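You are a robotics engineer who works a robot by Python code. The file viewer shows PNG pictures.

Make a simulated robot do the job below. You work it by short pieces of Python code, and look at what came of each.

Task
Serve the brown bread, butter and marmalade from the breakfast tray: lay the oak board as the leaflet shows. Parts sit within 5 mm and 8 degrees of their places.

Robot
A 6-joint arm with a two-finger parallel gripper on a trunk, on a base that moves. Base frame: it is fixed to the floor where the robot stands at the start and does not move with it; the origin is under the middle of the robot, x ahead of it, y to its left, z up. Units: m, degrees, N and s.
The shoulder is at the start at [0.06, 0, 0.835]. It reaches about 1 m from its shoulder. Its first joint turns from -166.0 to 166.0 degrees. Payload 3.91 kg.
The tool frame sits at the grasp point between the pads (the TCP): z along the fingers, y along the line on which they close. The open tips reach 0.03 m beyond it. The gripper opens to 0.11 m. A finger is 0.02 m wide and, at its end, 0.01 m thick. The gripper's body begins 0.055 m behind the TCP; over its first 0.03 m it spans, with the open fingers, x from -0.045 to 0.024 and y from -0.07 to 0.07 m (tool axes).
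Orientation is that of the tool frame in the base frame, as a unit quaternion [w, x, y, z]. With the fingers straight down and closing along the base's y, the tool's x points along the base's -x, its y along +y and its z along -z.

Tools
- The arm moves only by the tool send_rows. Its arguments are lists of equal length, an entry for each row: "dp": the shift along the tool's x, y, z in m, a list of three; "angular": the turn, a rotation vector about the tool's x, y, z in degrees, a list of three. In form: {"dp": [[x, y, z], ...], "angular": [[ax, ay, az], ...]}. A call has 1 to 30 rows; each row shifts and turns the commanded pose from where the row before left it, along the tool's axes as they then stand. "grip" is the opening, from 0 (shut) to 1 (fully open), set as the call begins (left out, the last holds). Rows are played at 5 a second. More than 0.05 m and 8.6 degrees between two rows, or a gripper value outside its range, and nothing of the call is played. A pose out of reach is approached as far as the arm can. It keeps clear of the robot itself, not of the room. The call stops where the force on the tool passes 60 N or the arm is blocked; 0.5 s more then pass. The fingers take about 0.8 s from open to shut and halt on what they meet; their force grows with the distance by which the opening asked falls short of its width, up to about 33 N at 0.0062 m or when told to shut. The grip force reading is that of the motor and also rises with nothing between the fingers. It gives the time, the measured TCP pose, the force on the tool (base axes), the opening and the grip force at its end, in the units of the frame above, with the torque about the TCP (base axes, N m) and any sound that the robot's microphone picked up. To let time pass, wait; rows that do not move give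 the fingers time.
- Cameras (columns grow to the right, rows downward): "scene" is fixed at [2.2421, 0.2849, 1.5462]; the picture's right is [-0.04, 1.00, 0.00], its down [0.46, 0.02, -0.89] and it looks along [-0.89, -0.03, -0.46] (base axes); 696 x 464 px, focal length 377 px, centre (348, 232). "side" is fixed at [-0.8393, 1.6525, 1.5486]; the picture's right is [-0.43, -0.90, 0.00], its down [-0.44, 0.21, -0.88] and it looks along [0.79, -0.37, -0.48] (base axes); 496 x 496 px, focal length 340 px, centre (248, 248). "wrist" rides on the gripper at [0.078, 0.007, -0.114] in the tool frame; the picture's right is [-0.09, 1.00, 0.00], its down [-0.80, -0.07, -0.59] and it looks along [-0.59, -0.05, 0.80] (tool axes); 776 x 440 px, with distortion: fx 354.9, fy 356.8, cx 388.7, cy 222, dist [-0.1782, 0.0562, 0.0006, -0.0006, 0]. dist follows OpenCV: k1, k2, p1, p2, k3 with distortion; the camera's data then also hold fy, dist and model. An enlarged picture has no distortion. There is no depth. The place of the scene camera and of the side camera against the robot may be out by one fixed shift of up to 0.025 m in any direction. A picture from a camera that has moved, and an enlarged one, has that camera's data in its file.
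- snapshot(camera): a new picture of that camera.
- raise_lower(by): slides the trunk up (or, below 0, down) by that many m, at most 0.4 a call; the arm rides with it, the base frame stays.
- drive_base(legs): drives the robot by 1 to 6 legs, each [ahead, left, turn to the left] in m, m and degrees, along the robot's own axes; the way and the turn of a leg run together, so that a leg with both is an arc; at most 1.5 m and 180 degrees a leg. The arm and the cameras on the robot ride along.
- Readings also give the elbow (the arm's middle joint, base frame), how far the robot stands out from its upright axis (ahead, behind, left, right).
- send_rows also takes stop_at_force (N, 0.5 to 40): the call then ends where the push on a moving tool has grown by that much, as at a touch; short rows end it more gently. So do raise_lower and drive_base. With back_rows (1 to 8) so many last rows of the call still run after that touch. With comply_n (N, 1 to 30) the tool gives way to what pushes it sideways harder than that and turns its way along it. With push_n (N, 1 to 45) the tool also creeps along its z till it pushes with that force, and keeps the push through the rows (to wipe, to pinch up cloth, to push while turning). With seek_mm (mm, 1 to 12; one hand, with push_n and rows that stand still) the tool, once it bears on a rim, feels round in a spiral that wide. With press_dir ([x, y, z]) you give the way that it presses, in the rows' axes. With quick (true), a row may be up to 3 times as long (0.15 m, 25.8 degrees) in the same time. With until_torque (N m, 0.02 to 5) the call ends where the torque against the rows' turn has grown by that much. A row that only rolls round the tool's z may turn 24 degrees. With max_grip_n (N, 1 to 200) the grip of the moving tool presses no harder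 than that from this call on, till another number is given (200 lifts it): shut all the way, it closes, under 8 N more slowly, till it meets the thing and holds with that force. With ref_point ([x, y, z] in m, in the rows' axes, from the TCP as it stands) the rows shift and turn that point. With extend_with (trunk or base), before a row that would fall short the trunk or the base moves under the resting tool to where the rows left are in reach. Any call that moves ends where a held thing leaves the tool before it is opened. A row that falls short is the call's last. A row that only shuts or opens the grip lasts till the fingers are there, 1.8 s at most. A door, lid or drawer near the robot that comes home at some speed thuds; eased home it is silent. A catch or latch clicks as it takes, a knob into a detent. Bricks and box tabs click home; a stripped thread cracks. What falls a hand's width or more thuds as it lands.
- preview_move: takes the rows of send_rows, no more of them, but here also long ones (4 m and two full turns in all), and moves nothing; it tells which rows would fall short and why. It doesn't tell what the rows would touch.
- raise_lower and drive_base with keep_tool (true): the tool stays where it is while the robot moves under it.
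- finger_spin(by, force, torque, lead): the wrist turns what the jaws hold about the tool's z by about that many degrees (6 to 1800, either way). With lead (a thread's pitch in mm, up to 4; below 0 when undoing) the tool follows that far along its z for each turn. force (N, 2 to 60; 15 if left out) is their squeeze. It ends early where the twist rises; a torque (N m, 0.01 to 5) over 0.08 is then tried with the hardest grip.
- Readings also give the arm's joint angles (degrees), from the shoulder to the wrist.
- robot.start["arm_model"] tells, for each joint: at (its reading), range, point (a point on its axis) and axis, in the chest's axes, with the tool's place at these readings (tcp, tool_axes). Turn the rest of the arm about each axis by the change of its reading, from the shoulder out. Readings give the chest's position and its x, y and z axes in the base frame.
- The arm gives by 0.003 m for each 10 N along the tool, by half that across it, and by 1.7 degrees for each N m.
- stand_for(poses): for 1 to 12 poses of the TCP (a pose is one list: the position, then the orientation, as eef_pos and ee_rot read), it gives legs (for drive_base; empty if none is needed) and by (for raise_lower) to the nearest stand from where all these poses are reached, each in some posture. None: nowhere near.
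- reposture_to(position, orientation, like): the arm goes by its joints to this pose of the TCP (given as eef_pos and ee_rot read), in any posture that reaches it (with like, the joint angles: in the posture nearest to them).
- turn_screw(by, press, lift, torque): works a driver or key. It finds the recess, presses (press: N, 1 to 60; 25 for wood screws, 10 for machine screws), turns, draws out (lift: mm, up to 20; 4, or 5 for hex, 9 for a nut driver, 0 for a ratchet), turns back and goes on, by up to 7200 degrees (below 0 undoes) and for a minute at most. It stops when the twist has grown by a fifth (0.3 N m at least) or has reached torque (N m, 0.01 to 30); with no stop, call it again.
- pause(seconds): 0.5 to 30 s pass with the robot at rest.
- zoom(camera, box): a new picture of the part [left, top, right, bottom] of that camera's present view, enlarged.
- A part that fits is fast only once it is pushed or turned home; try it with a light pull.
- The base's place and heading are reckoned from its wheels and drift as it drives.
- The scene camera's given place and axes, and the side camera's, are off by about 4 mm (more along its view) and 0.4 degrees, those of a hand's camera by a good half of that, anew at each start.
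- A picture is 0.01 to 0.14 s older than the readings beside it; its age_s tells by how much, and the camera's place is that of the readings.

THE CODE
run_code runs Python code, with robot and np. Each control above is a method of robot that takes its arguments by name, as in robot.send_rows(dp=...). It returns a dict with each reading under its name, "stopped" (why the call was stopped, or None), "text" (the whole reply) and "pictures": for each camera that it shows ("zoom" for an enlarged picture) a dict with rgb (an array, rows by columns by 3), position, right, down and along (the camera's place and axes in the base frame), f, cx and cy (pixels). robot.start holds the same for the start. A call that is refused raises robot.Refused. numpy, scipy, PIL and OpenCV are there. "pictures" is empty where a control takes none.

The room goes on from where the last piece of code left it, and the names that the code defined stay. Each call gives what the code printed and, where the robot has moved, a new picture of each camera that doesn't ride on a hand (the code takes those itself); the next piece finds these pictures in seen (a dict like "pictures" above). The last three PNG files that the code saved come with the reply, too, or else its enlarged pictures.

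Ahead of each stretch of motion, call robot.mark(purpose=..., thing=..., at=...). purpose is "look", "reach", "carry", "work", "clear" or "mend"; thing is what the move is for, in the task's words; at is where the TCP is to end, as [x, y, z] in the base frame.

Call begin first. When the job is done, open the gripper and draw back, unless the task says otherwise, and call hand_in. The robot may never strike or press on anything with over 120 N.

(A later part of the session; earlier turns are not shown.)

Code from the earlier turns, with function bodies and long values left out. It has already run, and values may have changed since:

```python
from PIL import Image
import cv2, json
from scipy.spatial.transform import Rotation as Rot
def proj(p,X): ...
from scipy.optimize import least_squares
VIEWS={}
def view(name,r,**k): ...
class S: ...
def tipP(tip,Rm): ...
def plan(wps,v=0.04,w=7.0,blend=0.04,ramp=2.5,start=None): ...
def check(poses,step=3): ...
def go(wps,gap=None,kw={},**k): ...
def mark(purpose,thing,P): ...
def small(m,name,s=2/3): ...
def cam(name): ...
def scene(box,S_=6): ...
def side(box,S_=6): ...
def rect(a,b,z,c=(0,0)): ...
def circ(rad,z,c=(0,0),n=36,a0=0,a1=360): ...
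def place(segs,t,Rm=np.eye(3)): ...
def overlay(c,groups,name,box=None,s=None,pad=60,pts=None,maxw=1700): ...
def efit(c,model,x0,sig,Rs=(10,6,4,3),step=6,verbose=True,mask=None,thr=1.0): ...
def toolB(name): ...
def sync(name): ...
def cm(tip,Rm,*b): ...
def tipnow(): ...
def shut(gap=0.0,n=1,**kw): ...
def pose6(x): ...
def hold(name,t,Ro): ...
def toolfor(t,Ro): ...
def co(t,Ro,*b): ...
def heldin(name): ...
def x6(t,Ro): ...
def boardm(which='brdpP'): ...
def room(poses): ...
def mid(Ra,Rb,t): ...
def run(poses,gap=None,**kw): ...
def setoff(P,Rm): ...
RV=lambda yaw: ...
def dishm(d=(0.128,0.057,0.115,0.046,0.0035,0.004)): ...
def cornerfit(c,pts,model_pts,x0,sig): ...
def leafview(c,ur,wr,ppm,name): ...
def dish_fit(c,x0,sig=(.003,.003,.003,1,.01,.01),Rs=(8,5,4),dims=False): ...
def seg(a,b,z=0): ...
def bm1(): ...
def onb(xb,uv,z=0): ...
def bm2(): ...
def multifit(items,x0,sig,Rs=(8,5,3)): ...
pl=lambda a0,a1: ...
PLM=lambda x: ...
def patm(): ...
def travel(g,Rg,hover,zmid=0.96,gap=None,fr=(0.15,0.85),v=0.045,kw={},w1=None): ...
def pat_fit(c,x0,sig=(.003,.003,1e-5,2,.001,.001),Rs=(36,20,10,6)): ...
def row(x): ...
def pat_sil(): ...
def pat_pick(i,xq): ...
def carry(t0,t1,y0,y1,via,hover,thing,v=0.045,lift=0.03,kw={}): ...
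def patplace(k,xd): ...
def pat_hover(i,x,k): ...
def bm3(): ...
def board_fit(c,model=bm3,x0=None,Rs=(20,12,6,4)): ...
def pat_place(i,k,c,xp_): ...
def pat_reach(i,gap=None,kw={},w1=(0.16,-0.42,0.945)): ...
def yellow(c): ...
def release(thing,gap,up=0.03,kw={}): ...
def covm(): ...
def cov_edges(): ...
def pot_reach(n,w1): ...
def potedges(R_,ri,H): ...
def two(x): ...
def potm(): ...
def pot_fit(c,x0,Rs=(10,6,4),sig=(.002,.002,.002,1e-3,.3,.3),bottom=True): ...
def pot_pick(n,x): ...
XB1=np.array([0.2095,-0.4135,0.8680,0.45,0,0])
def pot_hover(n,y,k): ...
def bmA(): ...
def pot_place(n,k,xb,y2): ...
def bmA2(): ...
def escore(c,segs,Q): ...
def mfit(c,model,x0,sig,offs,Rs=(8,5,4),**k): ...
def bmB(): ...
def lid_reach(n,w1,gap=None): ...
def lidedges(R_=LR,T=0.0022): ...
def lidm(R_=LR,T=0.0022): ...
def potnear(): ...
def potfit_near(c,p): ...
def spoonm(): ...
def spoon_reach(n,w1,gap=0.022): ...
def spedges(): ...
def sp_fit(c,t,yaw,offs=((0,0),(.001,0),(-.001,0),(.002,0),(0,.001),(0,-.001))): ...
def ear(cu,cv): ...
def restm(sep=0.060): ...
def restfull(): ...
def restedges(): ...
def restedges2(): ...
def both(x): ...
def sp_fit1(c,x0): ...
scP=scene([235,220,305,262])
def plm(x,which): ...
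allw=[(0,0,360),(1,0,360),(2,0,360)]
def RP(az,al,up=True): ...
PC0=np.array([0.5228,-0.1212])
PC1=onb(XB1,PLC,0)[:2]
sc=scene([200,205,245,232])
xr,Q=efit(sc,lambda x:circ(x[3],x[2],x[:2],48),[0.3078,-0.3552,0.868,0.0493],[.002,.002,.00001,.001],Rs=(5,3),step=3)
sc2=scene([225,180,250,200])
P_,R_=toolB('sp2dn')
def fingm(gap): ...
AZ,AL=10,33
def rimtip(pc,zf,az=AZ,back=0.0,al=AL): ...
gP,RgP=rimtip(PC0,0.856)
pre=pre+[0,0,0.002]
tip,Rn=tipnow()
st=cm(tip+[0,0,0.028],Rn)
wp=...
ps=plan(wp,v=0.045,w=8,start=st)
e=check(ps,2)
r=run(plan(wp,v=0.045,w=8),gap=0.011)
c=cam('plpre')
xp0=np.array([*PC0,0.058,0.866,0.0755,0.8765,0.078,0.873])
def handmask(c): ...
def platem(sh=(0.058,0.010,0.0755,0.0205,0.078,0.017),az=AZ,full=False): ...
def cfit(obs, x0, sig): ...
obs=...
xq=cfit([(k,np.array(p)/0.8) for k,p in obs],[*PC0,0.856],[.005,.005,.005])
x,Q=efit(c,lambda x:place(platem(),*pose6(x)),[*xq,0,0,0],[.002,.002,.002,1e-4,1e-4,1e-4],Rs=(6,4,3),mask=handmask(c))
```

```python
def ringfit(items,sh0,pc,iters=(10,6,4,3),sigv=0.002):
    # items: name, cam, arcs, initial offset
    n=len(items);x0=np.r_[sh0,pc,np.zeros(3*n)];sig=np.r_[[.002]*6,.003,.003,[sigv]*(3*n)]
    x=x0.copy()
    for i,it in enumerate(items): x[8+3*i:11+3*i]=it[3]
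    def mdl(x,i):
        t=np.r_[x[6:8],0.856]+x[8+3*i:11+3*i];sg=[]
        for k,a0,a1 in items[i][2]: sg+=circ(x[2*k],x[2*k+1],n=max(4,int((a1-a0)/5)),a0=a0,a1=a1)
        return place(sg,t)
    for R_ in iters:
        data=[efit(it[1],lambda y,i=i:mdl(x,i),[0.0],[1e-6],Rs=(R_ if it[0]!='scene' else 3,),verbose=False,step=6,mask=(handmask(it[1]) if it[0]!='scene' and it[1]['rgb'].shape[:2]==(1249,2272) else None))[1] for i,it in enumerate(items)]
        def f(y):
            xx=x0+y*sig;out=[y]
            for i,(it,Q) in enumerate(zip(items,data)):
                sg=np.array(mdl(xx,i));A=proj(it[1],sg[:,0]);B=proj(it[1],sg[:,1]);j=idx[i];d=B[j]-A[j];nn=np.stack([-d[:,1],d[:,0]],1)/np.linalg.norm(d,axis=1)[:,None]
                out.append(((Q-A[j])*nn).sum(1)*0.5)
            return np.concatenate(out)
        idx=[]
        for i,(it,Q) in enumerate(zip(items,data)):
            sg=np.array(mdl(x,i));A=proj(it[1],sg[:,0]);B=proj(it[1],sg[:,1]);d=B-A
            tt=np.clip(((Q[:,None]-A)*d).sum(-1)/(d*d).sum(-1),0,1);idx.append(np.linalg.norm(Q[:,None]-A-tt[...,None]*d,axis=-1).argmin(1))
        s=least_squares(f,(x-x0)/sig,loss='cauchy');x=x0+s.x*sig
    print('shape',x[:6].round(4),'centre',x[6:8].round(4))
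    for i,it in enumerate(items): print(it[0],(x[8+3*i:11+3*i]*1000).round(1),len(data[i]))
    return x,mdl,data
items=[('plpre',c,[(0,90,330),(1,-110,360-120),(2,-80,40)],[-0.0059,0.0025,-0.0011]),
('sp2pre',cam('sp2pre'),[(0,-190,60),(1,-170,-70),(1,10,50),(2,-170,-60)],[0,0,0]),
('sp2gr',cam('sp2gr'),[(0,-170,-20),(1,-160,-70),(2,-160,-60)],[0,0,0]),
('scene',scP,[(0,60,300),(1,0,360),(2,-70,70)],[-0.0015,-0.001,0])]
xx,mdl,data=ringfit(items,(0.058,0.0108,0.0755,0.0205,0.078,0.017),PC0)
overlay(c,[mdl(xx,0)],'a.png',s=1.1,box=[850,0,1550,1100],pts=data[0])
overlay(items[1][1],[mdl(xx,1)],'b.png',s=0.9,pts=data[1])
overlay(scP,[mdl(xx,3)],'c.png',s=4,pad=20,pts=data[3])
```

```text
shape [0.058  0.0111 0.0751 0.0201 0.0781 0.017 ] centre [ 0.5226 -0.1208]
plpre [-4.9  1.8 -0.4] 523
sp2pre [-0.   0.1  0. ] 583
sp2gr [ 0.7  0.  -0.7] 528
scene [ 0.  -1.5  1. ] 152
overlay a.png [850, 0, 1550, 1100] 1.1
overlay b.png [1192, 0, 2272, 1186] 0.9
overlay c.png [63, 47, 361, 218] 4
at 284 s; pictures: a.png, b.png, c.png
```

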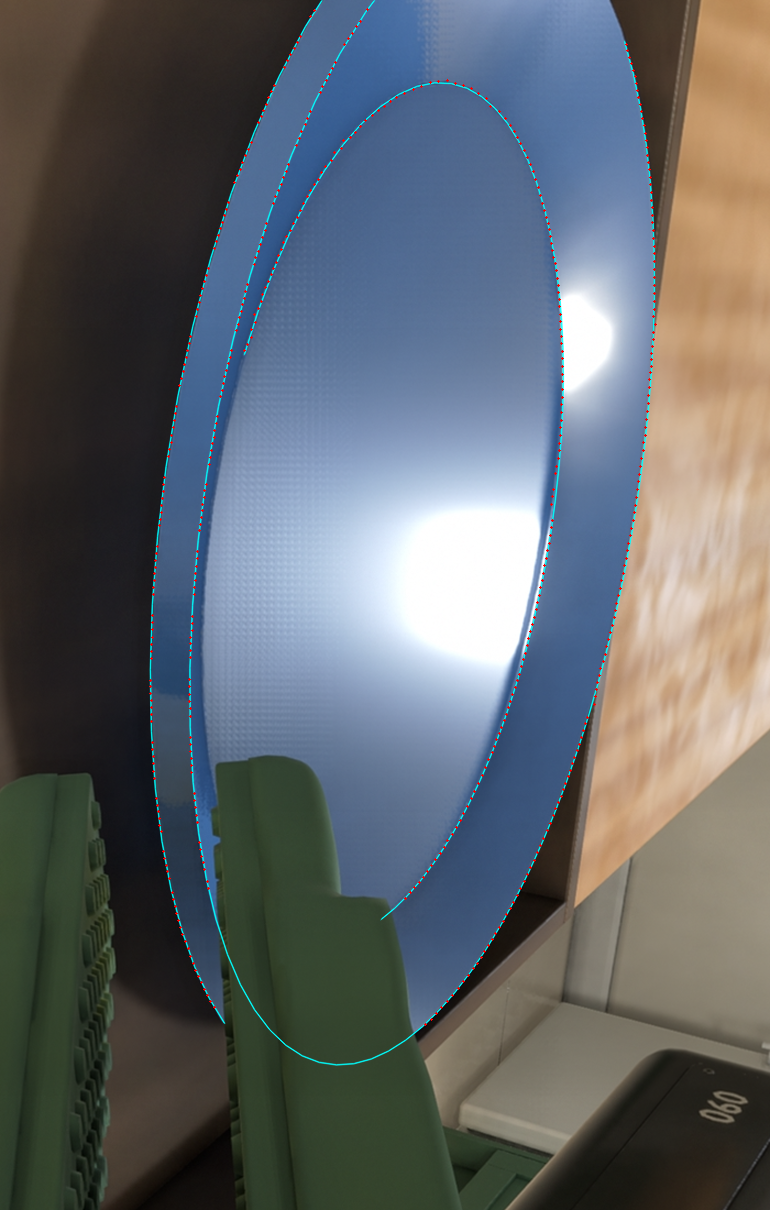

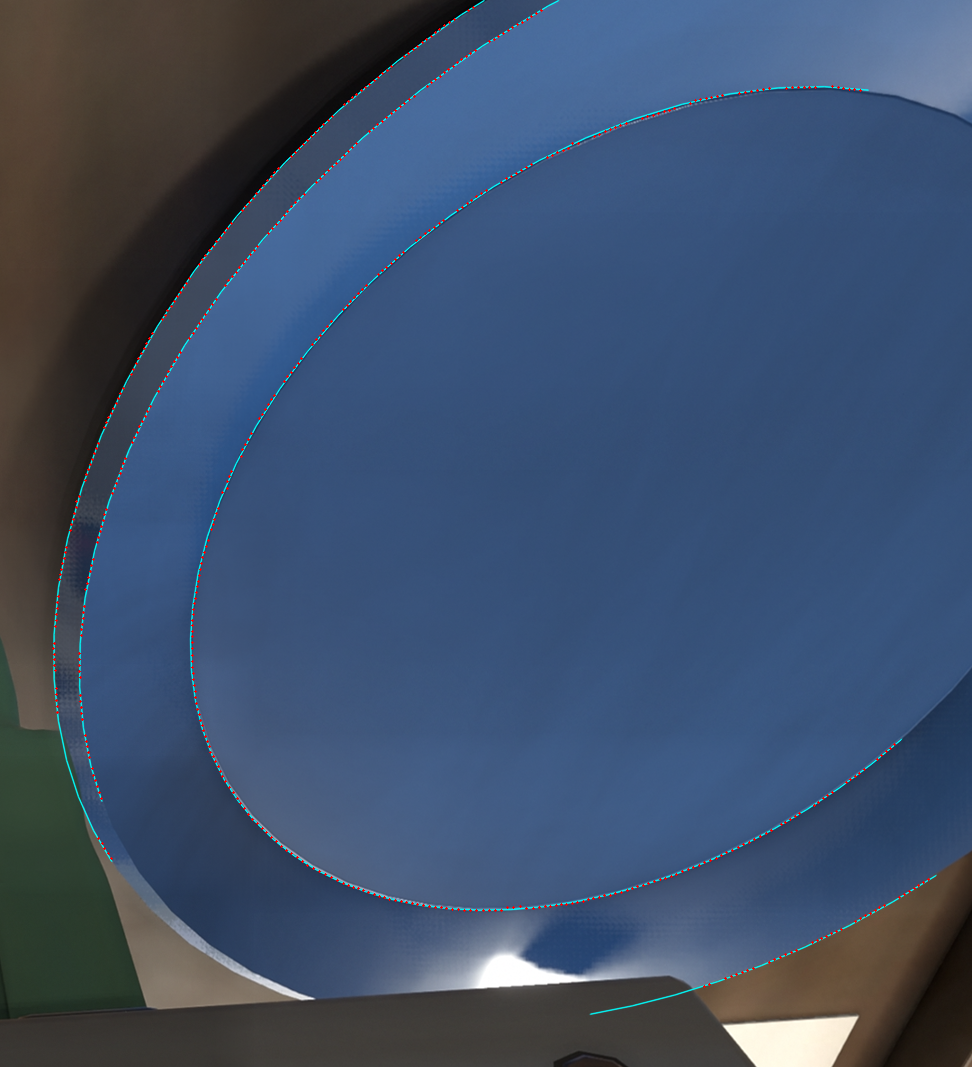

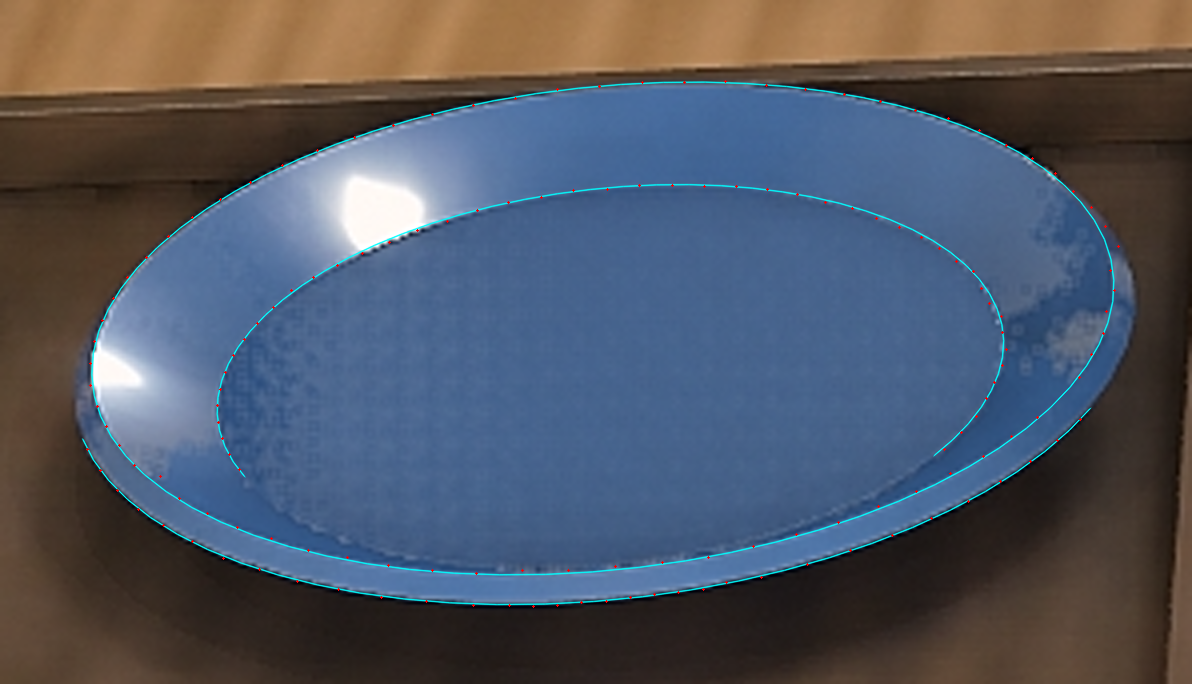

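```python
SH=tuple(xx[:6]);pcv=xx[6:8]+xx[8:10];zfv=0.856+xx[10];print(pcv,zfv)
def rimtip(pc,zf,az=AZ,back=0.0,al=31,up=0.0):
    a=np.radians(az);Rm=RP(az,al)
    return np.r_[pc+0.0687*np.array([np.cos(a),np.sin(a)]),zf+0.0144]-back*Rm[:,2]+up*Rm[:,1],Rm
sync('plpre')
g,Rg=rimtip(pcv,zfv,up=0.0012);g1,_=rimtip(pcv,zfv,up=0.0008,back=0.016)
print(tipnow()[0],g1,g)
mark('reach','blue plate',tipP(g,Rg))
r=go([cm(g1,Rg,0.003),cm(g,Rg)],v=0.005,ramp=1.2,kw=dict(stop_at_force=2.5))
view('plin',r,xr=(-0.7,0.9),yr=(-0.68,0.2));c=cam('plin')
def plE(az=AZ): return circ(SH[0],SH[1],n=48,a0=az+80,a1=az+320)+circ(SH[2],SH[3],n=64,a0=az+20,a1=az+345)+circ(SH[4],SH[5],n=16,a0=az-90,a1=az-15)
def plF(): return platem(SH,full=True)
def plate_fit(c,x0,az=AZ,tilt=1e-4,Rs=(10,6,4,3)):
    return efit(c,lambda x:place(plE(az),*pose6(x)),x0,[.003,.003,.003,1e-4,tilt,tilt],Rs=Rs,mask=handmask(c))
x,Q=plate_fit(c,[*pcv,zfv,0,0,0],Rs=(14,8,5,3))
P_,R_=toolB('plin')
overlay(c,[place(plF(),*pose6(x)),place(fingm(0.0113),P_,R_)],'a.png',s=1.3,box=[700,0,1550,1100],pts=Q)
def rimrel(x,P_,R_,az=AZ):
    t,Ro=pose6(x);a=np.radians(az);d=np.array([np.cos(a),np.sin(a),0])
    for nm,rr,zz in(('lower corner',SH[4],SH[5]),('upper corner',SH[2],SH[3]),('floor edge',SH[0],SH[1]),('foot centre',0,0)):
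        print(nm,((R_.T@(t+Ro@(rr*d+[0,0,zz])-P_))*1000).round(1))
rimrel(x,P_,R_)
```

```text
[ 0.5178 -0.119 ] 0.8556328739753375
[ 0.6069 -0.1035  0.8813] [ 0.5985 -0.1048  0.879 ] [ 0.5848 -0.1072  0.8711]
t 286.5 | tip [ 587.9 -106.7  871.8] m-c [3.1 0.6 0.8] [0.11 0.23 0.01] F [ 0.5  0.1 -0.5] T [ 0.03 -0.01  0.  ] gap 0.0113 gf 0.0
    ['stopped in row 7: the force on the tool changed by as much as was asked; the commanded pose now lies on the ro']
fit [ 0.5196 -0.1191  0.8573  0.     -0.     -0.    ] n 494 med 0.26
overlay a.png [700, 0, 1550, 1100] 1.3
lower corner [ 0.1 -3.2 21.4]
upper corner [ 0.1  1.  22.4]
floor edge [ 0.1  2.1 41.7]
foot centre [ 0.2 22.6 97.1]
at 286 s; pictures: scene, side, a.png
```

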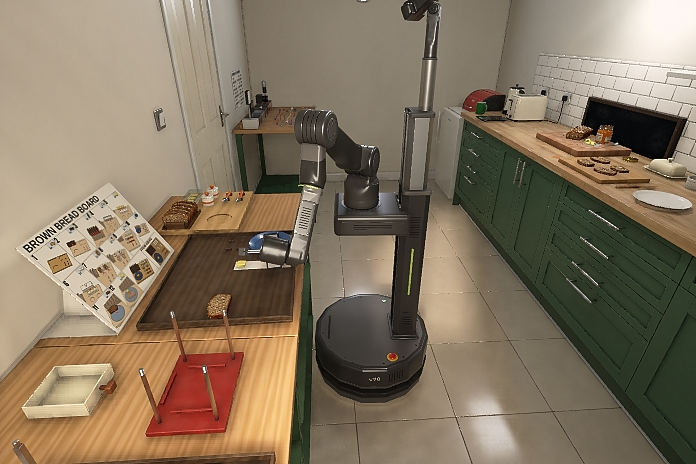

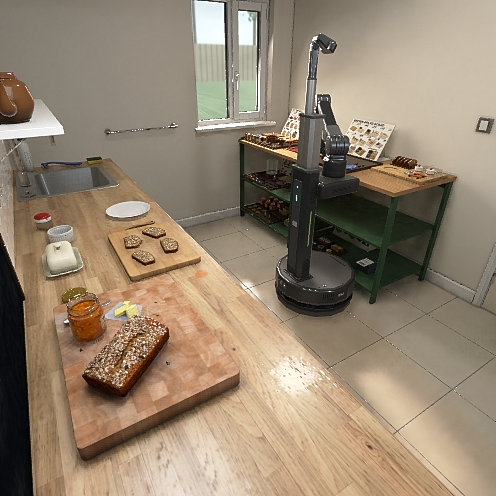

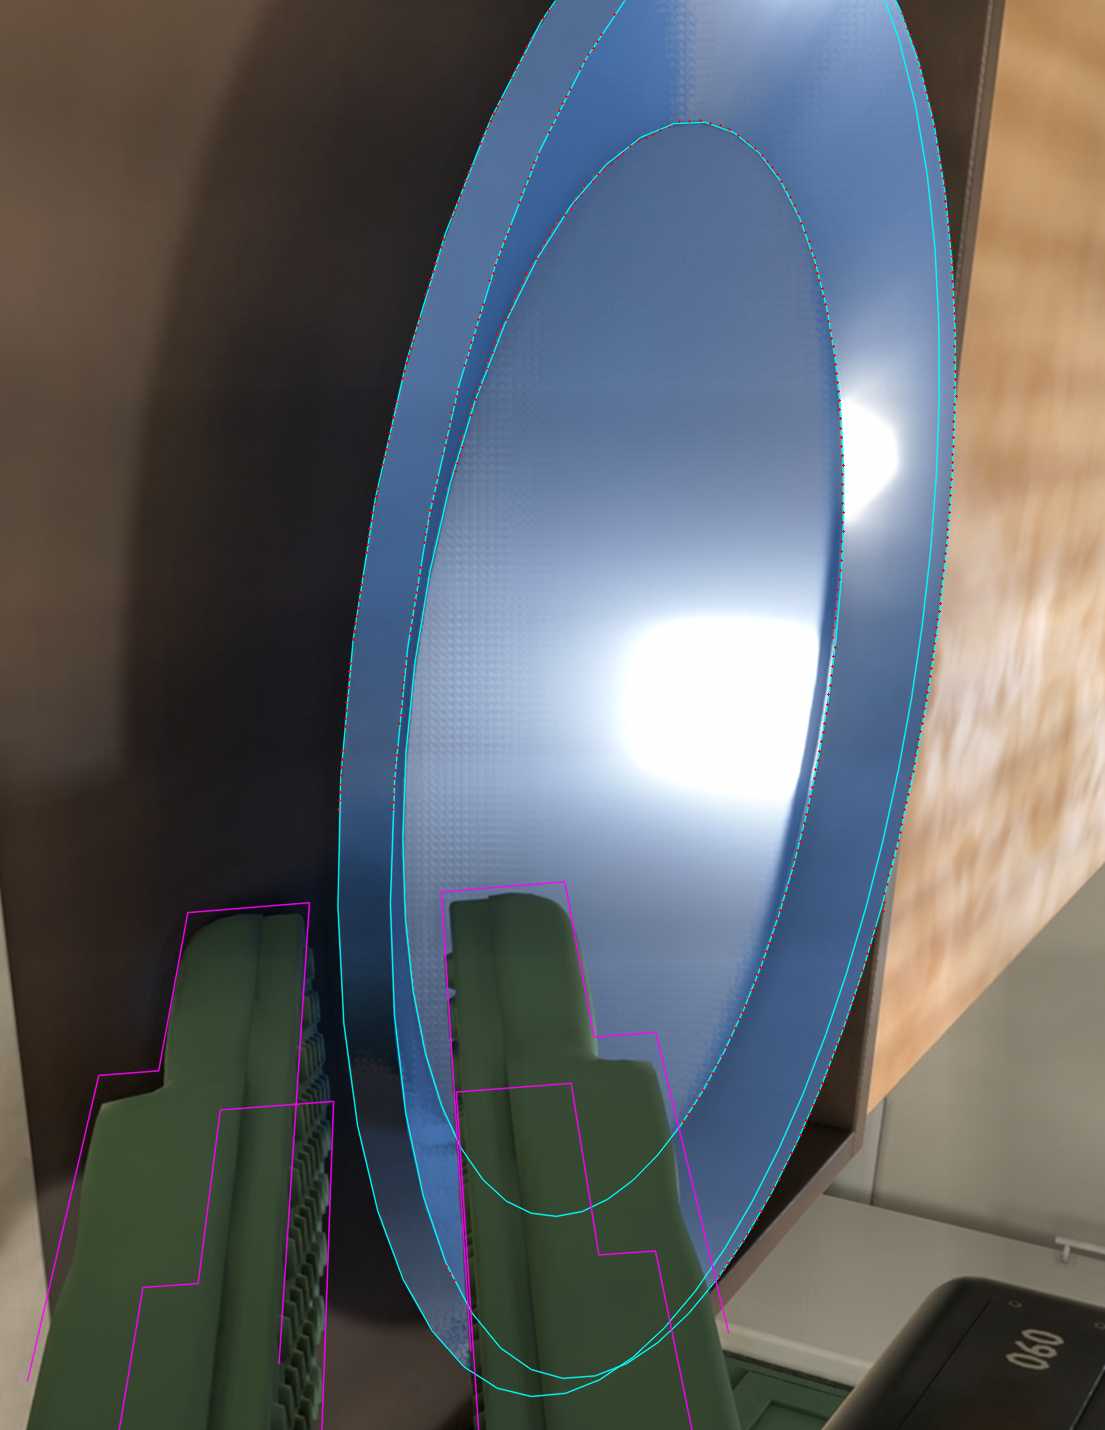

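```python
sync('plin');xin=x.copy()
r=shut(0,max_grip_n=7.5)
tip,Rn=tipnow()
g1,Rg1=rimtip(PC1,0.863)
mark('carry','blue plate',tipP(g1,Rg1))
r=run([(S.P,S.R)]*2+plan([cm(tip+[0.003,0,0.03],Rn)],v=0.008,ramp=2),gap=0,max_grip_n=200)
view('pllift',r,xr=(-0.7,0.9),yr=(-0.68,0.2));c=cam('pllift')
hold('plin',*pose6(xin));tl,Rl=heldin('pllift');print(x6(tl,Rl))
P_,R_=toolB('pllift')
overlay(c,[place(plF(),tl,Rl),place(fingm(r['finger_gap']),P_,R_)],'a.png',s=1.1,box=[600,0,1650,1200])
d=side([340,150,400,190]);Image.fromarray(d['rgb']).resize((1200,800),Image.BICUBIC).save('b.png')
```

```text
t 287.6 | tip [ 588.1 -106.5  872. ] m-c [ 0.6  0.5 -0.8] [0.28 0.64 0.  ] F [-2.1  0.   1. ] T [0.18 0.26 0.02] gap 0.0039 gf 24.3
    ['mean force: [-0.5, -0.54, 1.15]']
t 289.7 | tip [ 590.2 -107.8  901.5] m-c [-0.3 -0.7 -1.2] [0.1  0.46 0.01] F [ 0.6  0.5 -3.7] T [ 0.05 -0.24  0.02] gap 0.0035 gf 23.0
[ 0.5234 -0.1204  0.8862  0.1612  0.0928  0.2448]
overlay a.png [600, 0, 1650, 1200] 1.1
at 290 s; pictures: scene, side, a.png, b.png
```

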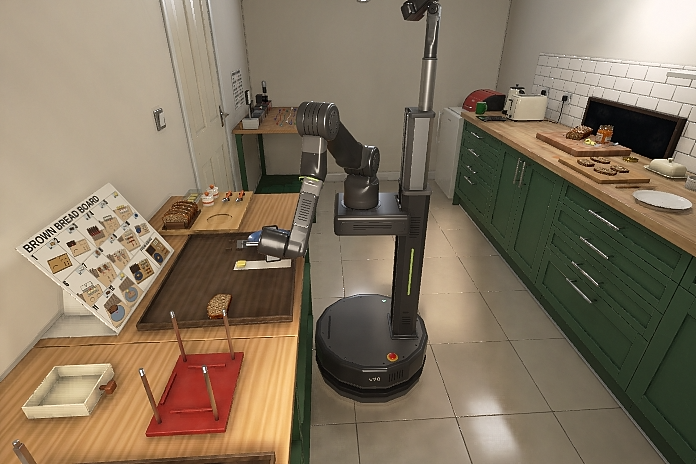

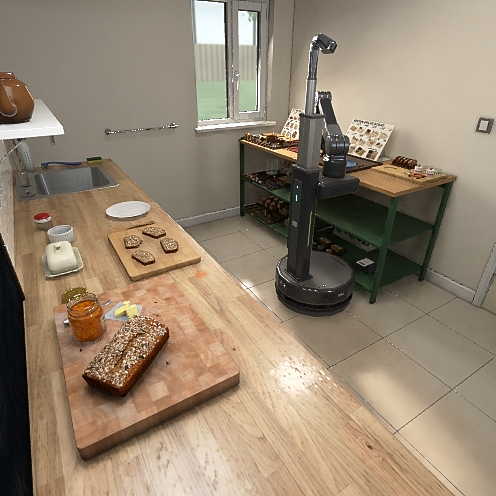

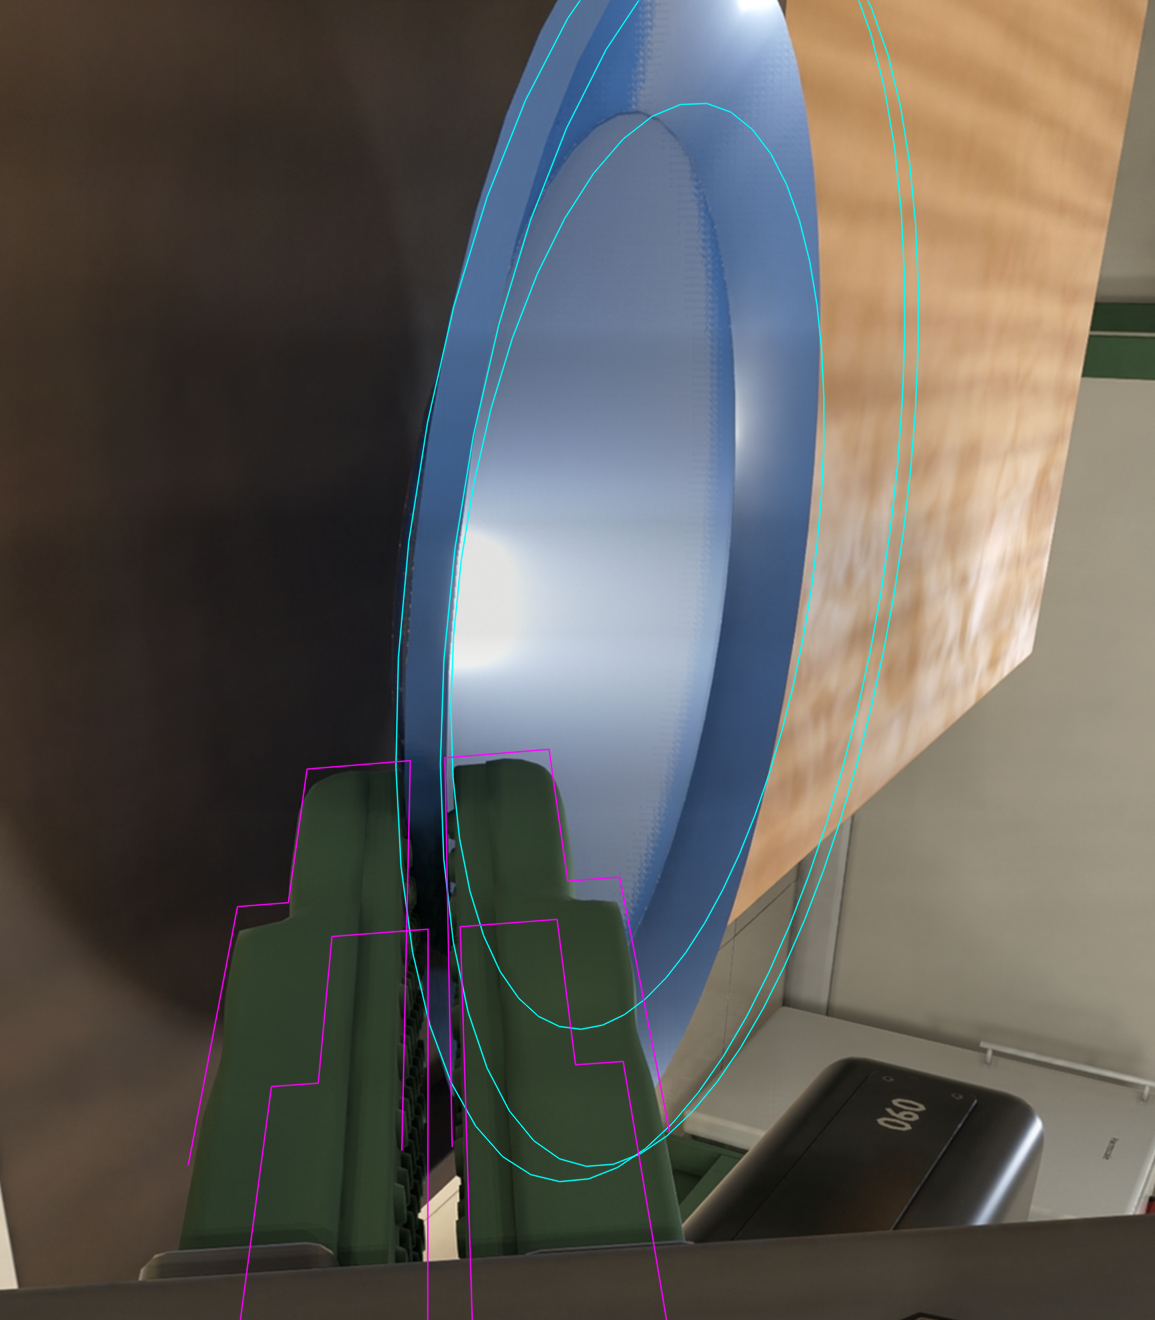

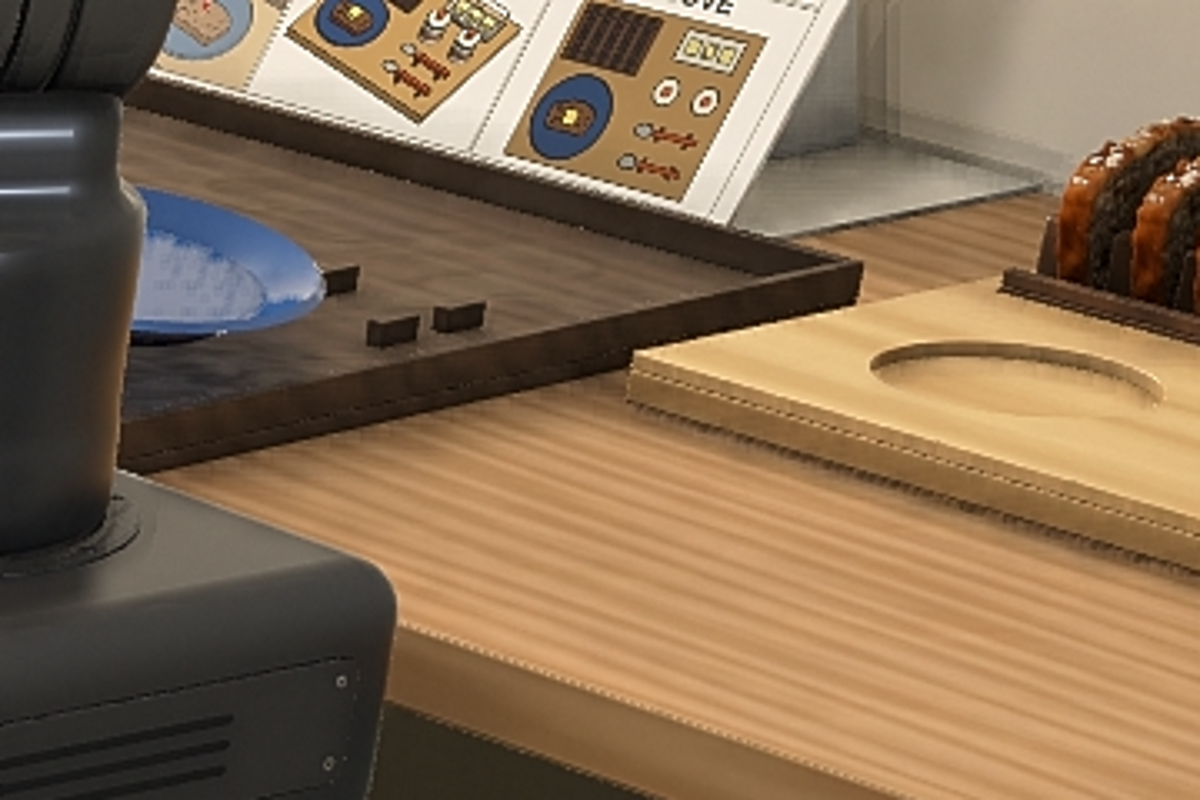

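```python
def droop(tl,Rl,P_,R_,deg):
    piv=P_+R_@np.array([0,0,0.027]);Rd=Rot.from_rotvec(R_[:,0]*np.radians(deg)).as_matrix()
    return piv+Rd@(tl+0.0008*R_[:,1]-piv),Rd@Rl
def pf2(c,t,Ro,az=AZ,Rs=(16,10,6,4,3)):
    # plate pose: shift + two tilts about the rim grip
    a=np.radians(az);piv=t+Ro@np.array([0.072*np.cos(a),0.072*np.sin(a),0.016])
    def ps(x):
        Rd=Rot.from_rotvec(np.radians([x[3],x[4],0])).as_matrix();return piv+x[:3]+Rd@(t-piv),Rd@Ro
    m=circ(SH[0],SH[1],n=32,a0=az+110,a1=az+280)+circ(SH[2],SH[3],n=64,a0=az+60,a1=az+345)+circ(SH[4],SH[5],n=16,a0=az-90,a1=az-15)
    x,Q=efit(c,lambda x:place(m,*ps(x)),np.zeros(5),[.002,.002,.002,2,2],Rs=Rs,mask=handmask(c))
    return (*ps(x),Q)
t_,Ro_=droop(tl,Rl,P_,R_,7.3)
t_,Ro_,Q=pf2(c,t_,Ro_);print(x6(t_,Ro_));rimrel(x6(t_,Ro_),P_,R_)
overlay(c,[place(plF(),t_,Ro_)],'a.png',s=1.1,box=[600,0,1650,1200],pts=Q)
view('pllift2',r,xr=(-0.7,0.9),yr=(-0.68,0.2));c2=cam('pllift2')
t2,Ro2,Q2=pf2(c2,t_,Ro_);print(x6(t2,Ro2));rimrel(x6(t2,Ro2),*toolB('pllift2'))
print(r['text'])
```

```text
fit [ 0.0005  0.0009 -0.0007 -1.2693  0.8023] n 437 med 0.26
[ 0.5256 -0.1196  0.8784  0.2583  0.0734 -6.1405]
lower corner [-0.8 -2.7 21. ]
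upper corner [-0.8  1.4 22.4]
floor edge [-0.6  0.4 41.7]
foot centre [-0.2 14.7 99. ]
overlay a.png [600, 0, 1650, 1200] 1.1
fit [-0.0001  0.     -0.0001  0.0096  0.0151] n 434 med 0.25
[ 0.5255 -0.1196  0.8784  0.2583  0.083  -6.1254]
lower corner [-0.8 -2.7 21.1]
upper corner [-0.9  1.4 22.5]
floor edge [-0.7  0.3 41.8]
foot centre [-0.2 14.7 99.1]
t: 289.7
eef_pos: [1.1632, -0.0266, 0.9169]
ee_rot: [0.396, 0.696, -0.521, -0.295]
ft_force: [0.5, 0.6, -3.7]
ft_torque: [0.08, -0.23, 0.02]
finger_gap: 0.0035
grip_force: 23.0
joint angles: [-67.7, 65.9, 0.0, 76.7, -29.8, 91.0, -110.4]
elbow: [1.1573, 0.1414, 1.3193]
joints allow a turn about the tool's z of: [280.0, -60.0]
trunk travel left (down, up): [-0.513, 0.027]
robot x, y, heading: [0.7995, 0.3253, -86.4]
stands out: [0.447, 0.28, 0.568, 0.28]
chest position: [0.8025, 0.3237, 1.0978]
chest axes: [[0.0593, -0.9982, -0.0006], [0.9982, 0.0593, -0.0021], [0.0021, -0.0005, 1.0]]
at 290 s; pictures: a.png
```

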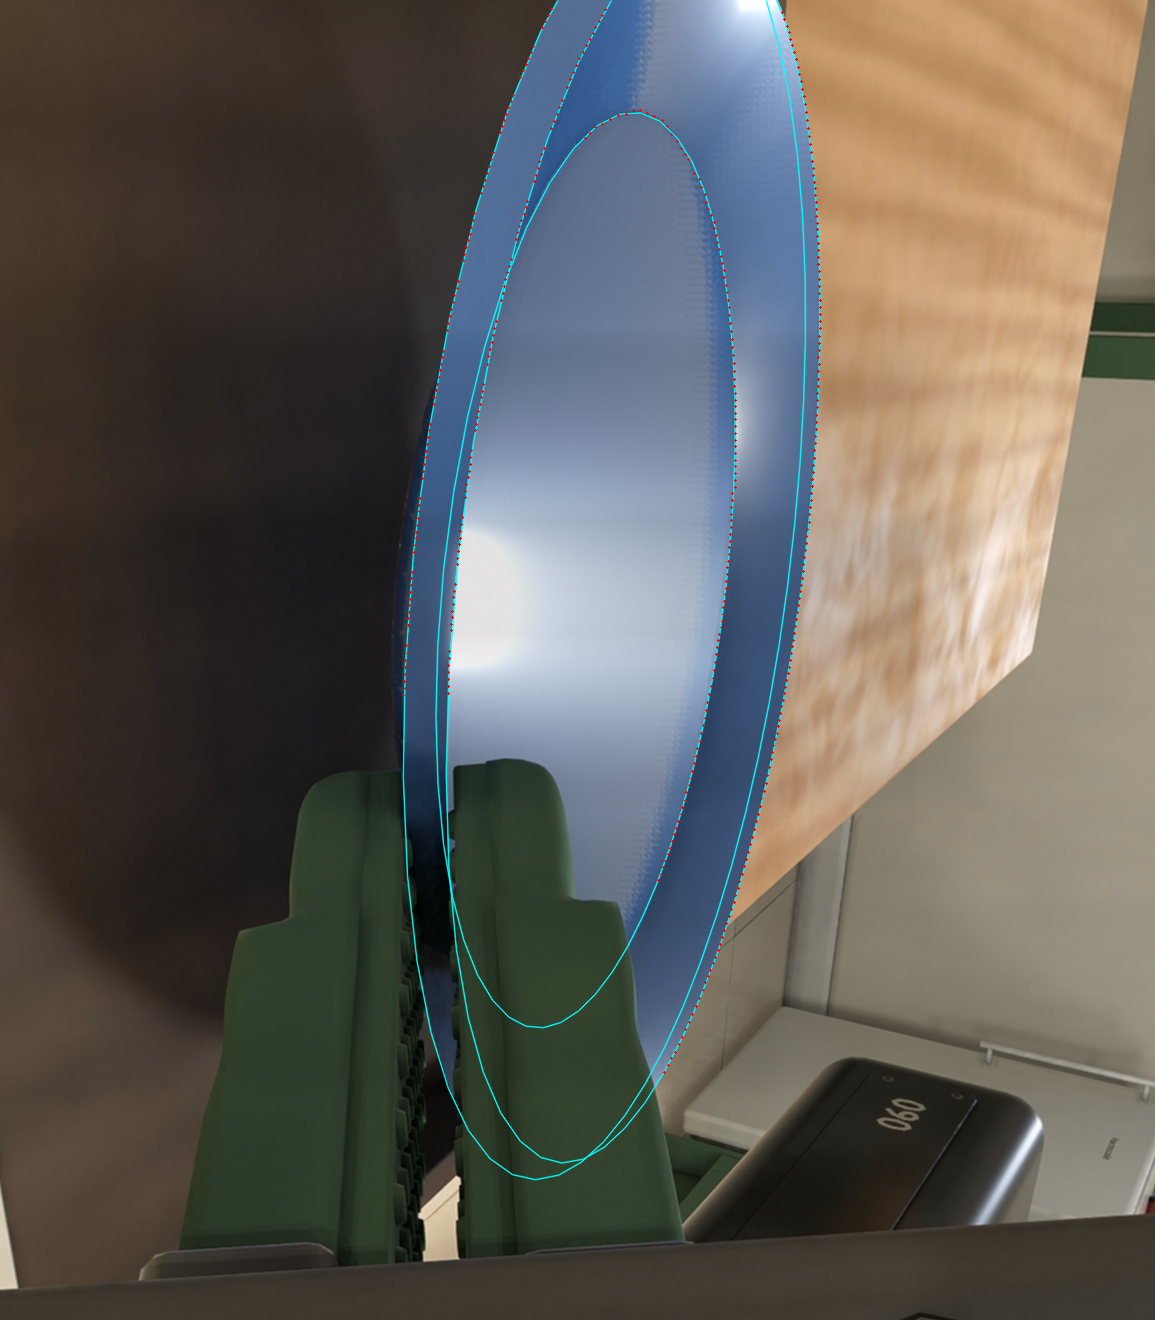

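```python
cc=dict(c2);cc['rgb']=np.clip((c2['rgb'].astype(float)/255)**0.6*400,0,255).astype(np.uint8)
overlay(cc,[place(circ(0.048,0,n=96),t2,Ro2),place(circ(0.060,0.0065,n=96),t2,Ro2)],'a.png',s=2.6,box=[880,300,1100,760])
d=side([338,158,366,176])
dd=dict(d);dd['rgb']=np.clip((d['rgb'].astype(float)/255)**0.7*330,0,255).astype(np.uint8)
overlay(dd,[place(circ(0.048,0,n=96),t2+[0.004,-0.001,0],Ro2),place(plF(),t2+[0.004,-0.001,0],Ro2)],'b.png',s=8,box=[0,0,d['rgb'].shape[1],d['rgb'].shape[0]])
```

```text
overlay a.png [880, 300, 1100, 760] 2.6
overlay b.png [0, 0, 168, 108] 8
at 290 s; pictures: a.png, b.png
```

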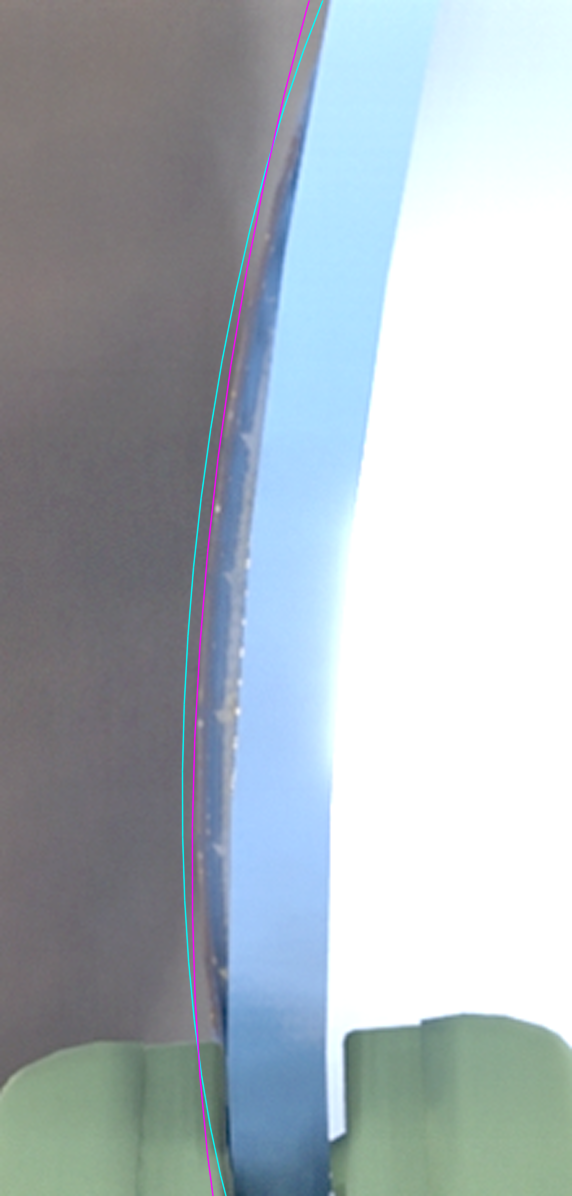

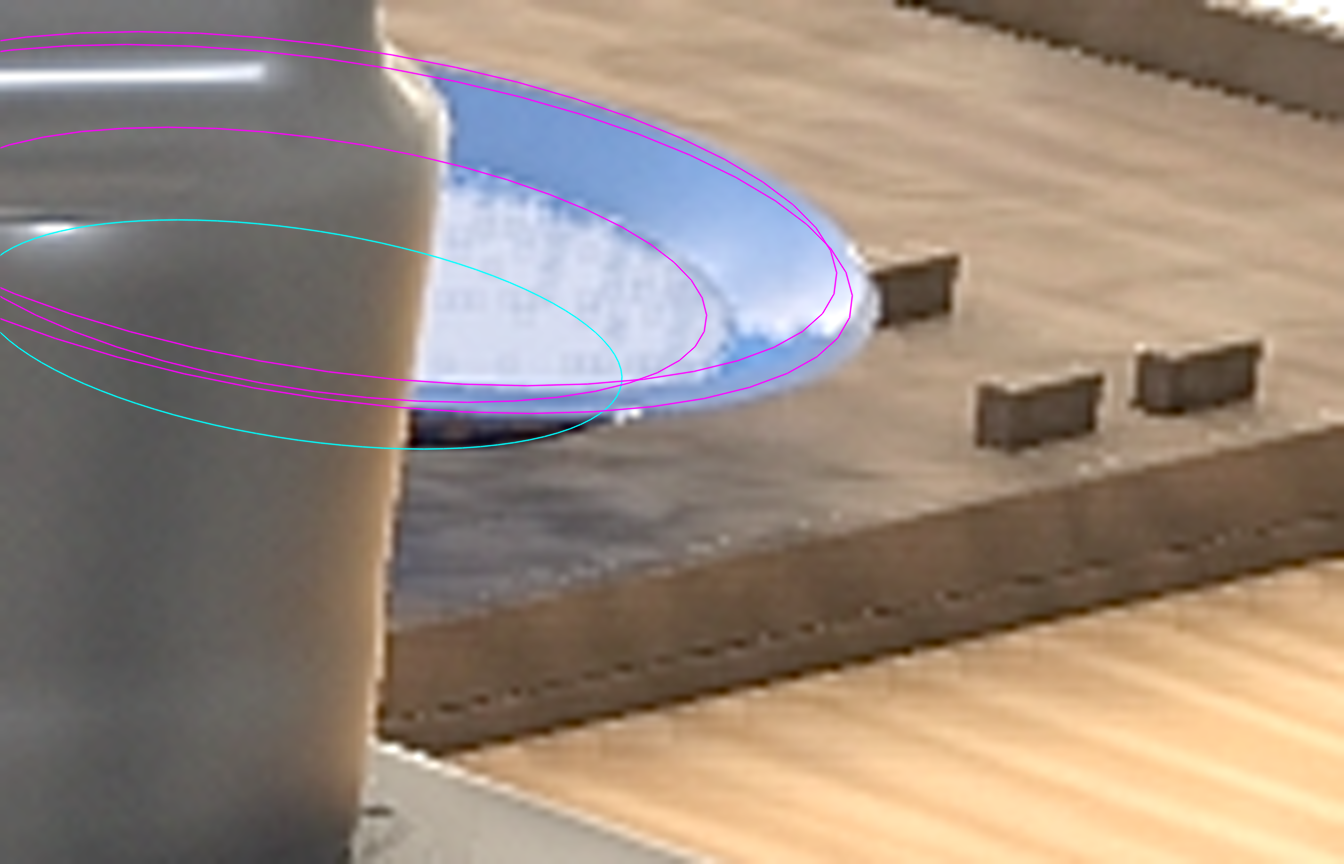

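```python
def tiltR(th,az=AZ,roll=0):
    a=np.radians(az);return Rot.from_rotvec(-np.radians(th)*np.array([-np.sin(a),np.cos(a),0])+np.radians(roll)*np.array([np.cos(a),np.sin(a),0])).as_matrix()
sync('pllift2');hold('pllift2',t2,Ro2)
Ro1=tiltR(3.1);t1=np.r_[PC1+[-0.003,0.001],0.877]
wp=[co(t2+[-0.004,-0.004,0.018],mid(Ro2,Ro1,0.4),0.02),co(t1+[0.012,0.014,0.016],Ro1,0.02),co(t1,Ro1)]
ps=plan(wp,v=0.028,ramp=4);e=check(ps,2);room(ps);assert e<1
print(np.degrees(np.arcsin(-ps[-1][1][2,2])))
mark('carry','blue plate',toolfor(np.r_[PC1,0.8645],Ro1)[0])
r=run(ps)
view('plhov',r,xr=(-0.7,0.9),yr=(-0.68,0.2));c=cam('plhov')
tl,Rl=heldin('plhov');t_,Ro_,Q=pf2(c,tl,Rl);print(x6(tl,Rl),x6(t_,Ro_));rimrel(x6(t_,Ro_),*toolB('plhov'))
def boardx():
    sg=boardm()+rect(0.390,0.300,-0.019)
    tb,Rb=pose6(XB1)
    for v0 in(-0.3648,-0.3067): sg+=place(restfull(),Rb.T@(np.array([0.0913,v0,0.880])-tb))
    return sg
overlay(c,[place(plF(),t_,Ro_),place(boardx(),*pose6(XB1))],'a.png',s=0.8,box=[0,0,2272,1249])
d=side([368,156,416,186]);Image.fromarray(d['rgb']).resize((1440,900),Image.BICUBIC).save('b.png')
sc=scene([185,190,275,250]);Image.fromarray(sc['rgb']).resize((1350,900),Image.BICUBIC).save('c.png')
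```

```text
rows 16 min [ -67.   64.   74.  -56.   79. -125.] max [ -35.   70.   80.  -30.   92. -111.] end [ -35.   70.   74.  -56.   79. -125.] err 0.0
hand lowest [0.888 0.899 0.898 0.896 0.894 0.892 0.89  0.877] leaflet gap 0.069
28.287057243887194
t 293.2 | tip [ 373.5 -342.4  896.6] m-c [ 0.7 -1.3  0.1] [0.07 0.52 0.33] F [ 0.4  0.7 -3.1] T [ 0.1  -0.26  0.02] gap 0.0039 gf 22.9
fit [ 0.0004 -0.0001  0.0002  0.0223 -0.374 ] n 435 med 0.26
[ 0.3058 -0.3532  0.8787  0.2756  0.4557 -2.9247] [ 0.3063 -0.3534  0.8784  0.2786  0.4762 -3.2988]
lower corner [-0.7 -2.7 20.7]
upper corner [-0.7  1.4 22.1]
floor edge [-0.5  0.2 41.4]
foot centre [-0.  14.2 98.8]
overlay a.png [0, 0, 2272, 1249] 0.8
at 293 s; pictures: scene, side, a.png, b.png, c.png
```

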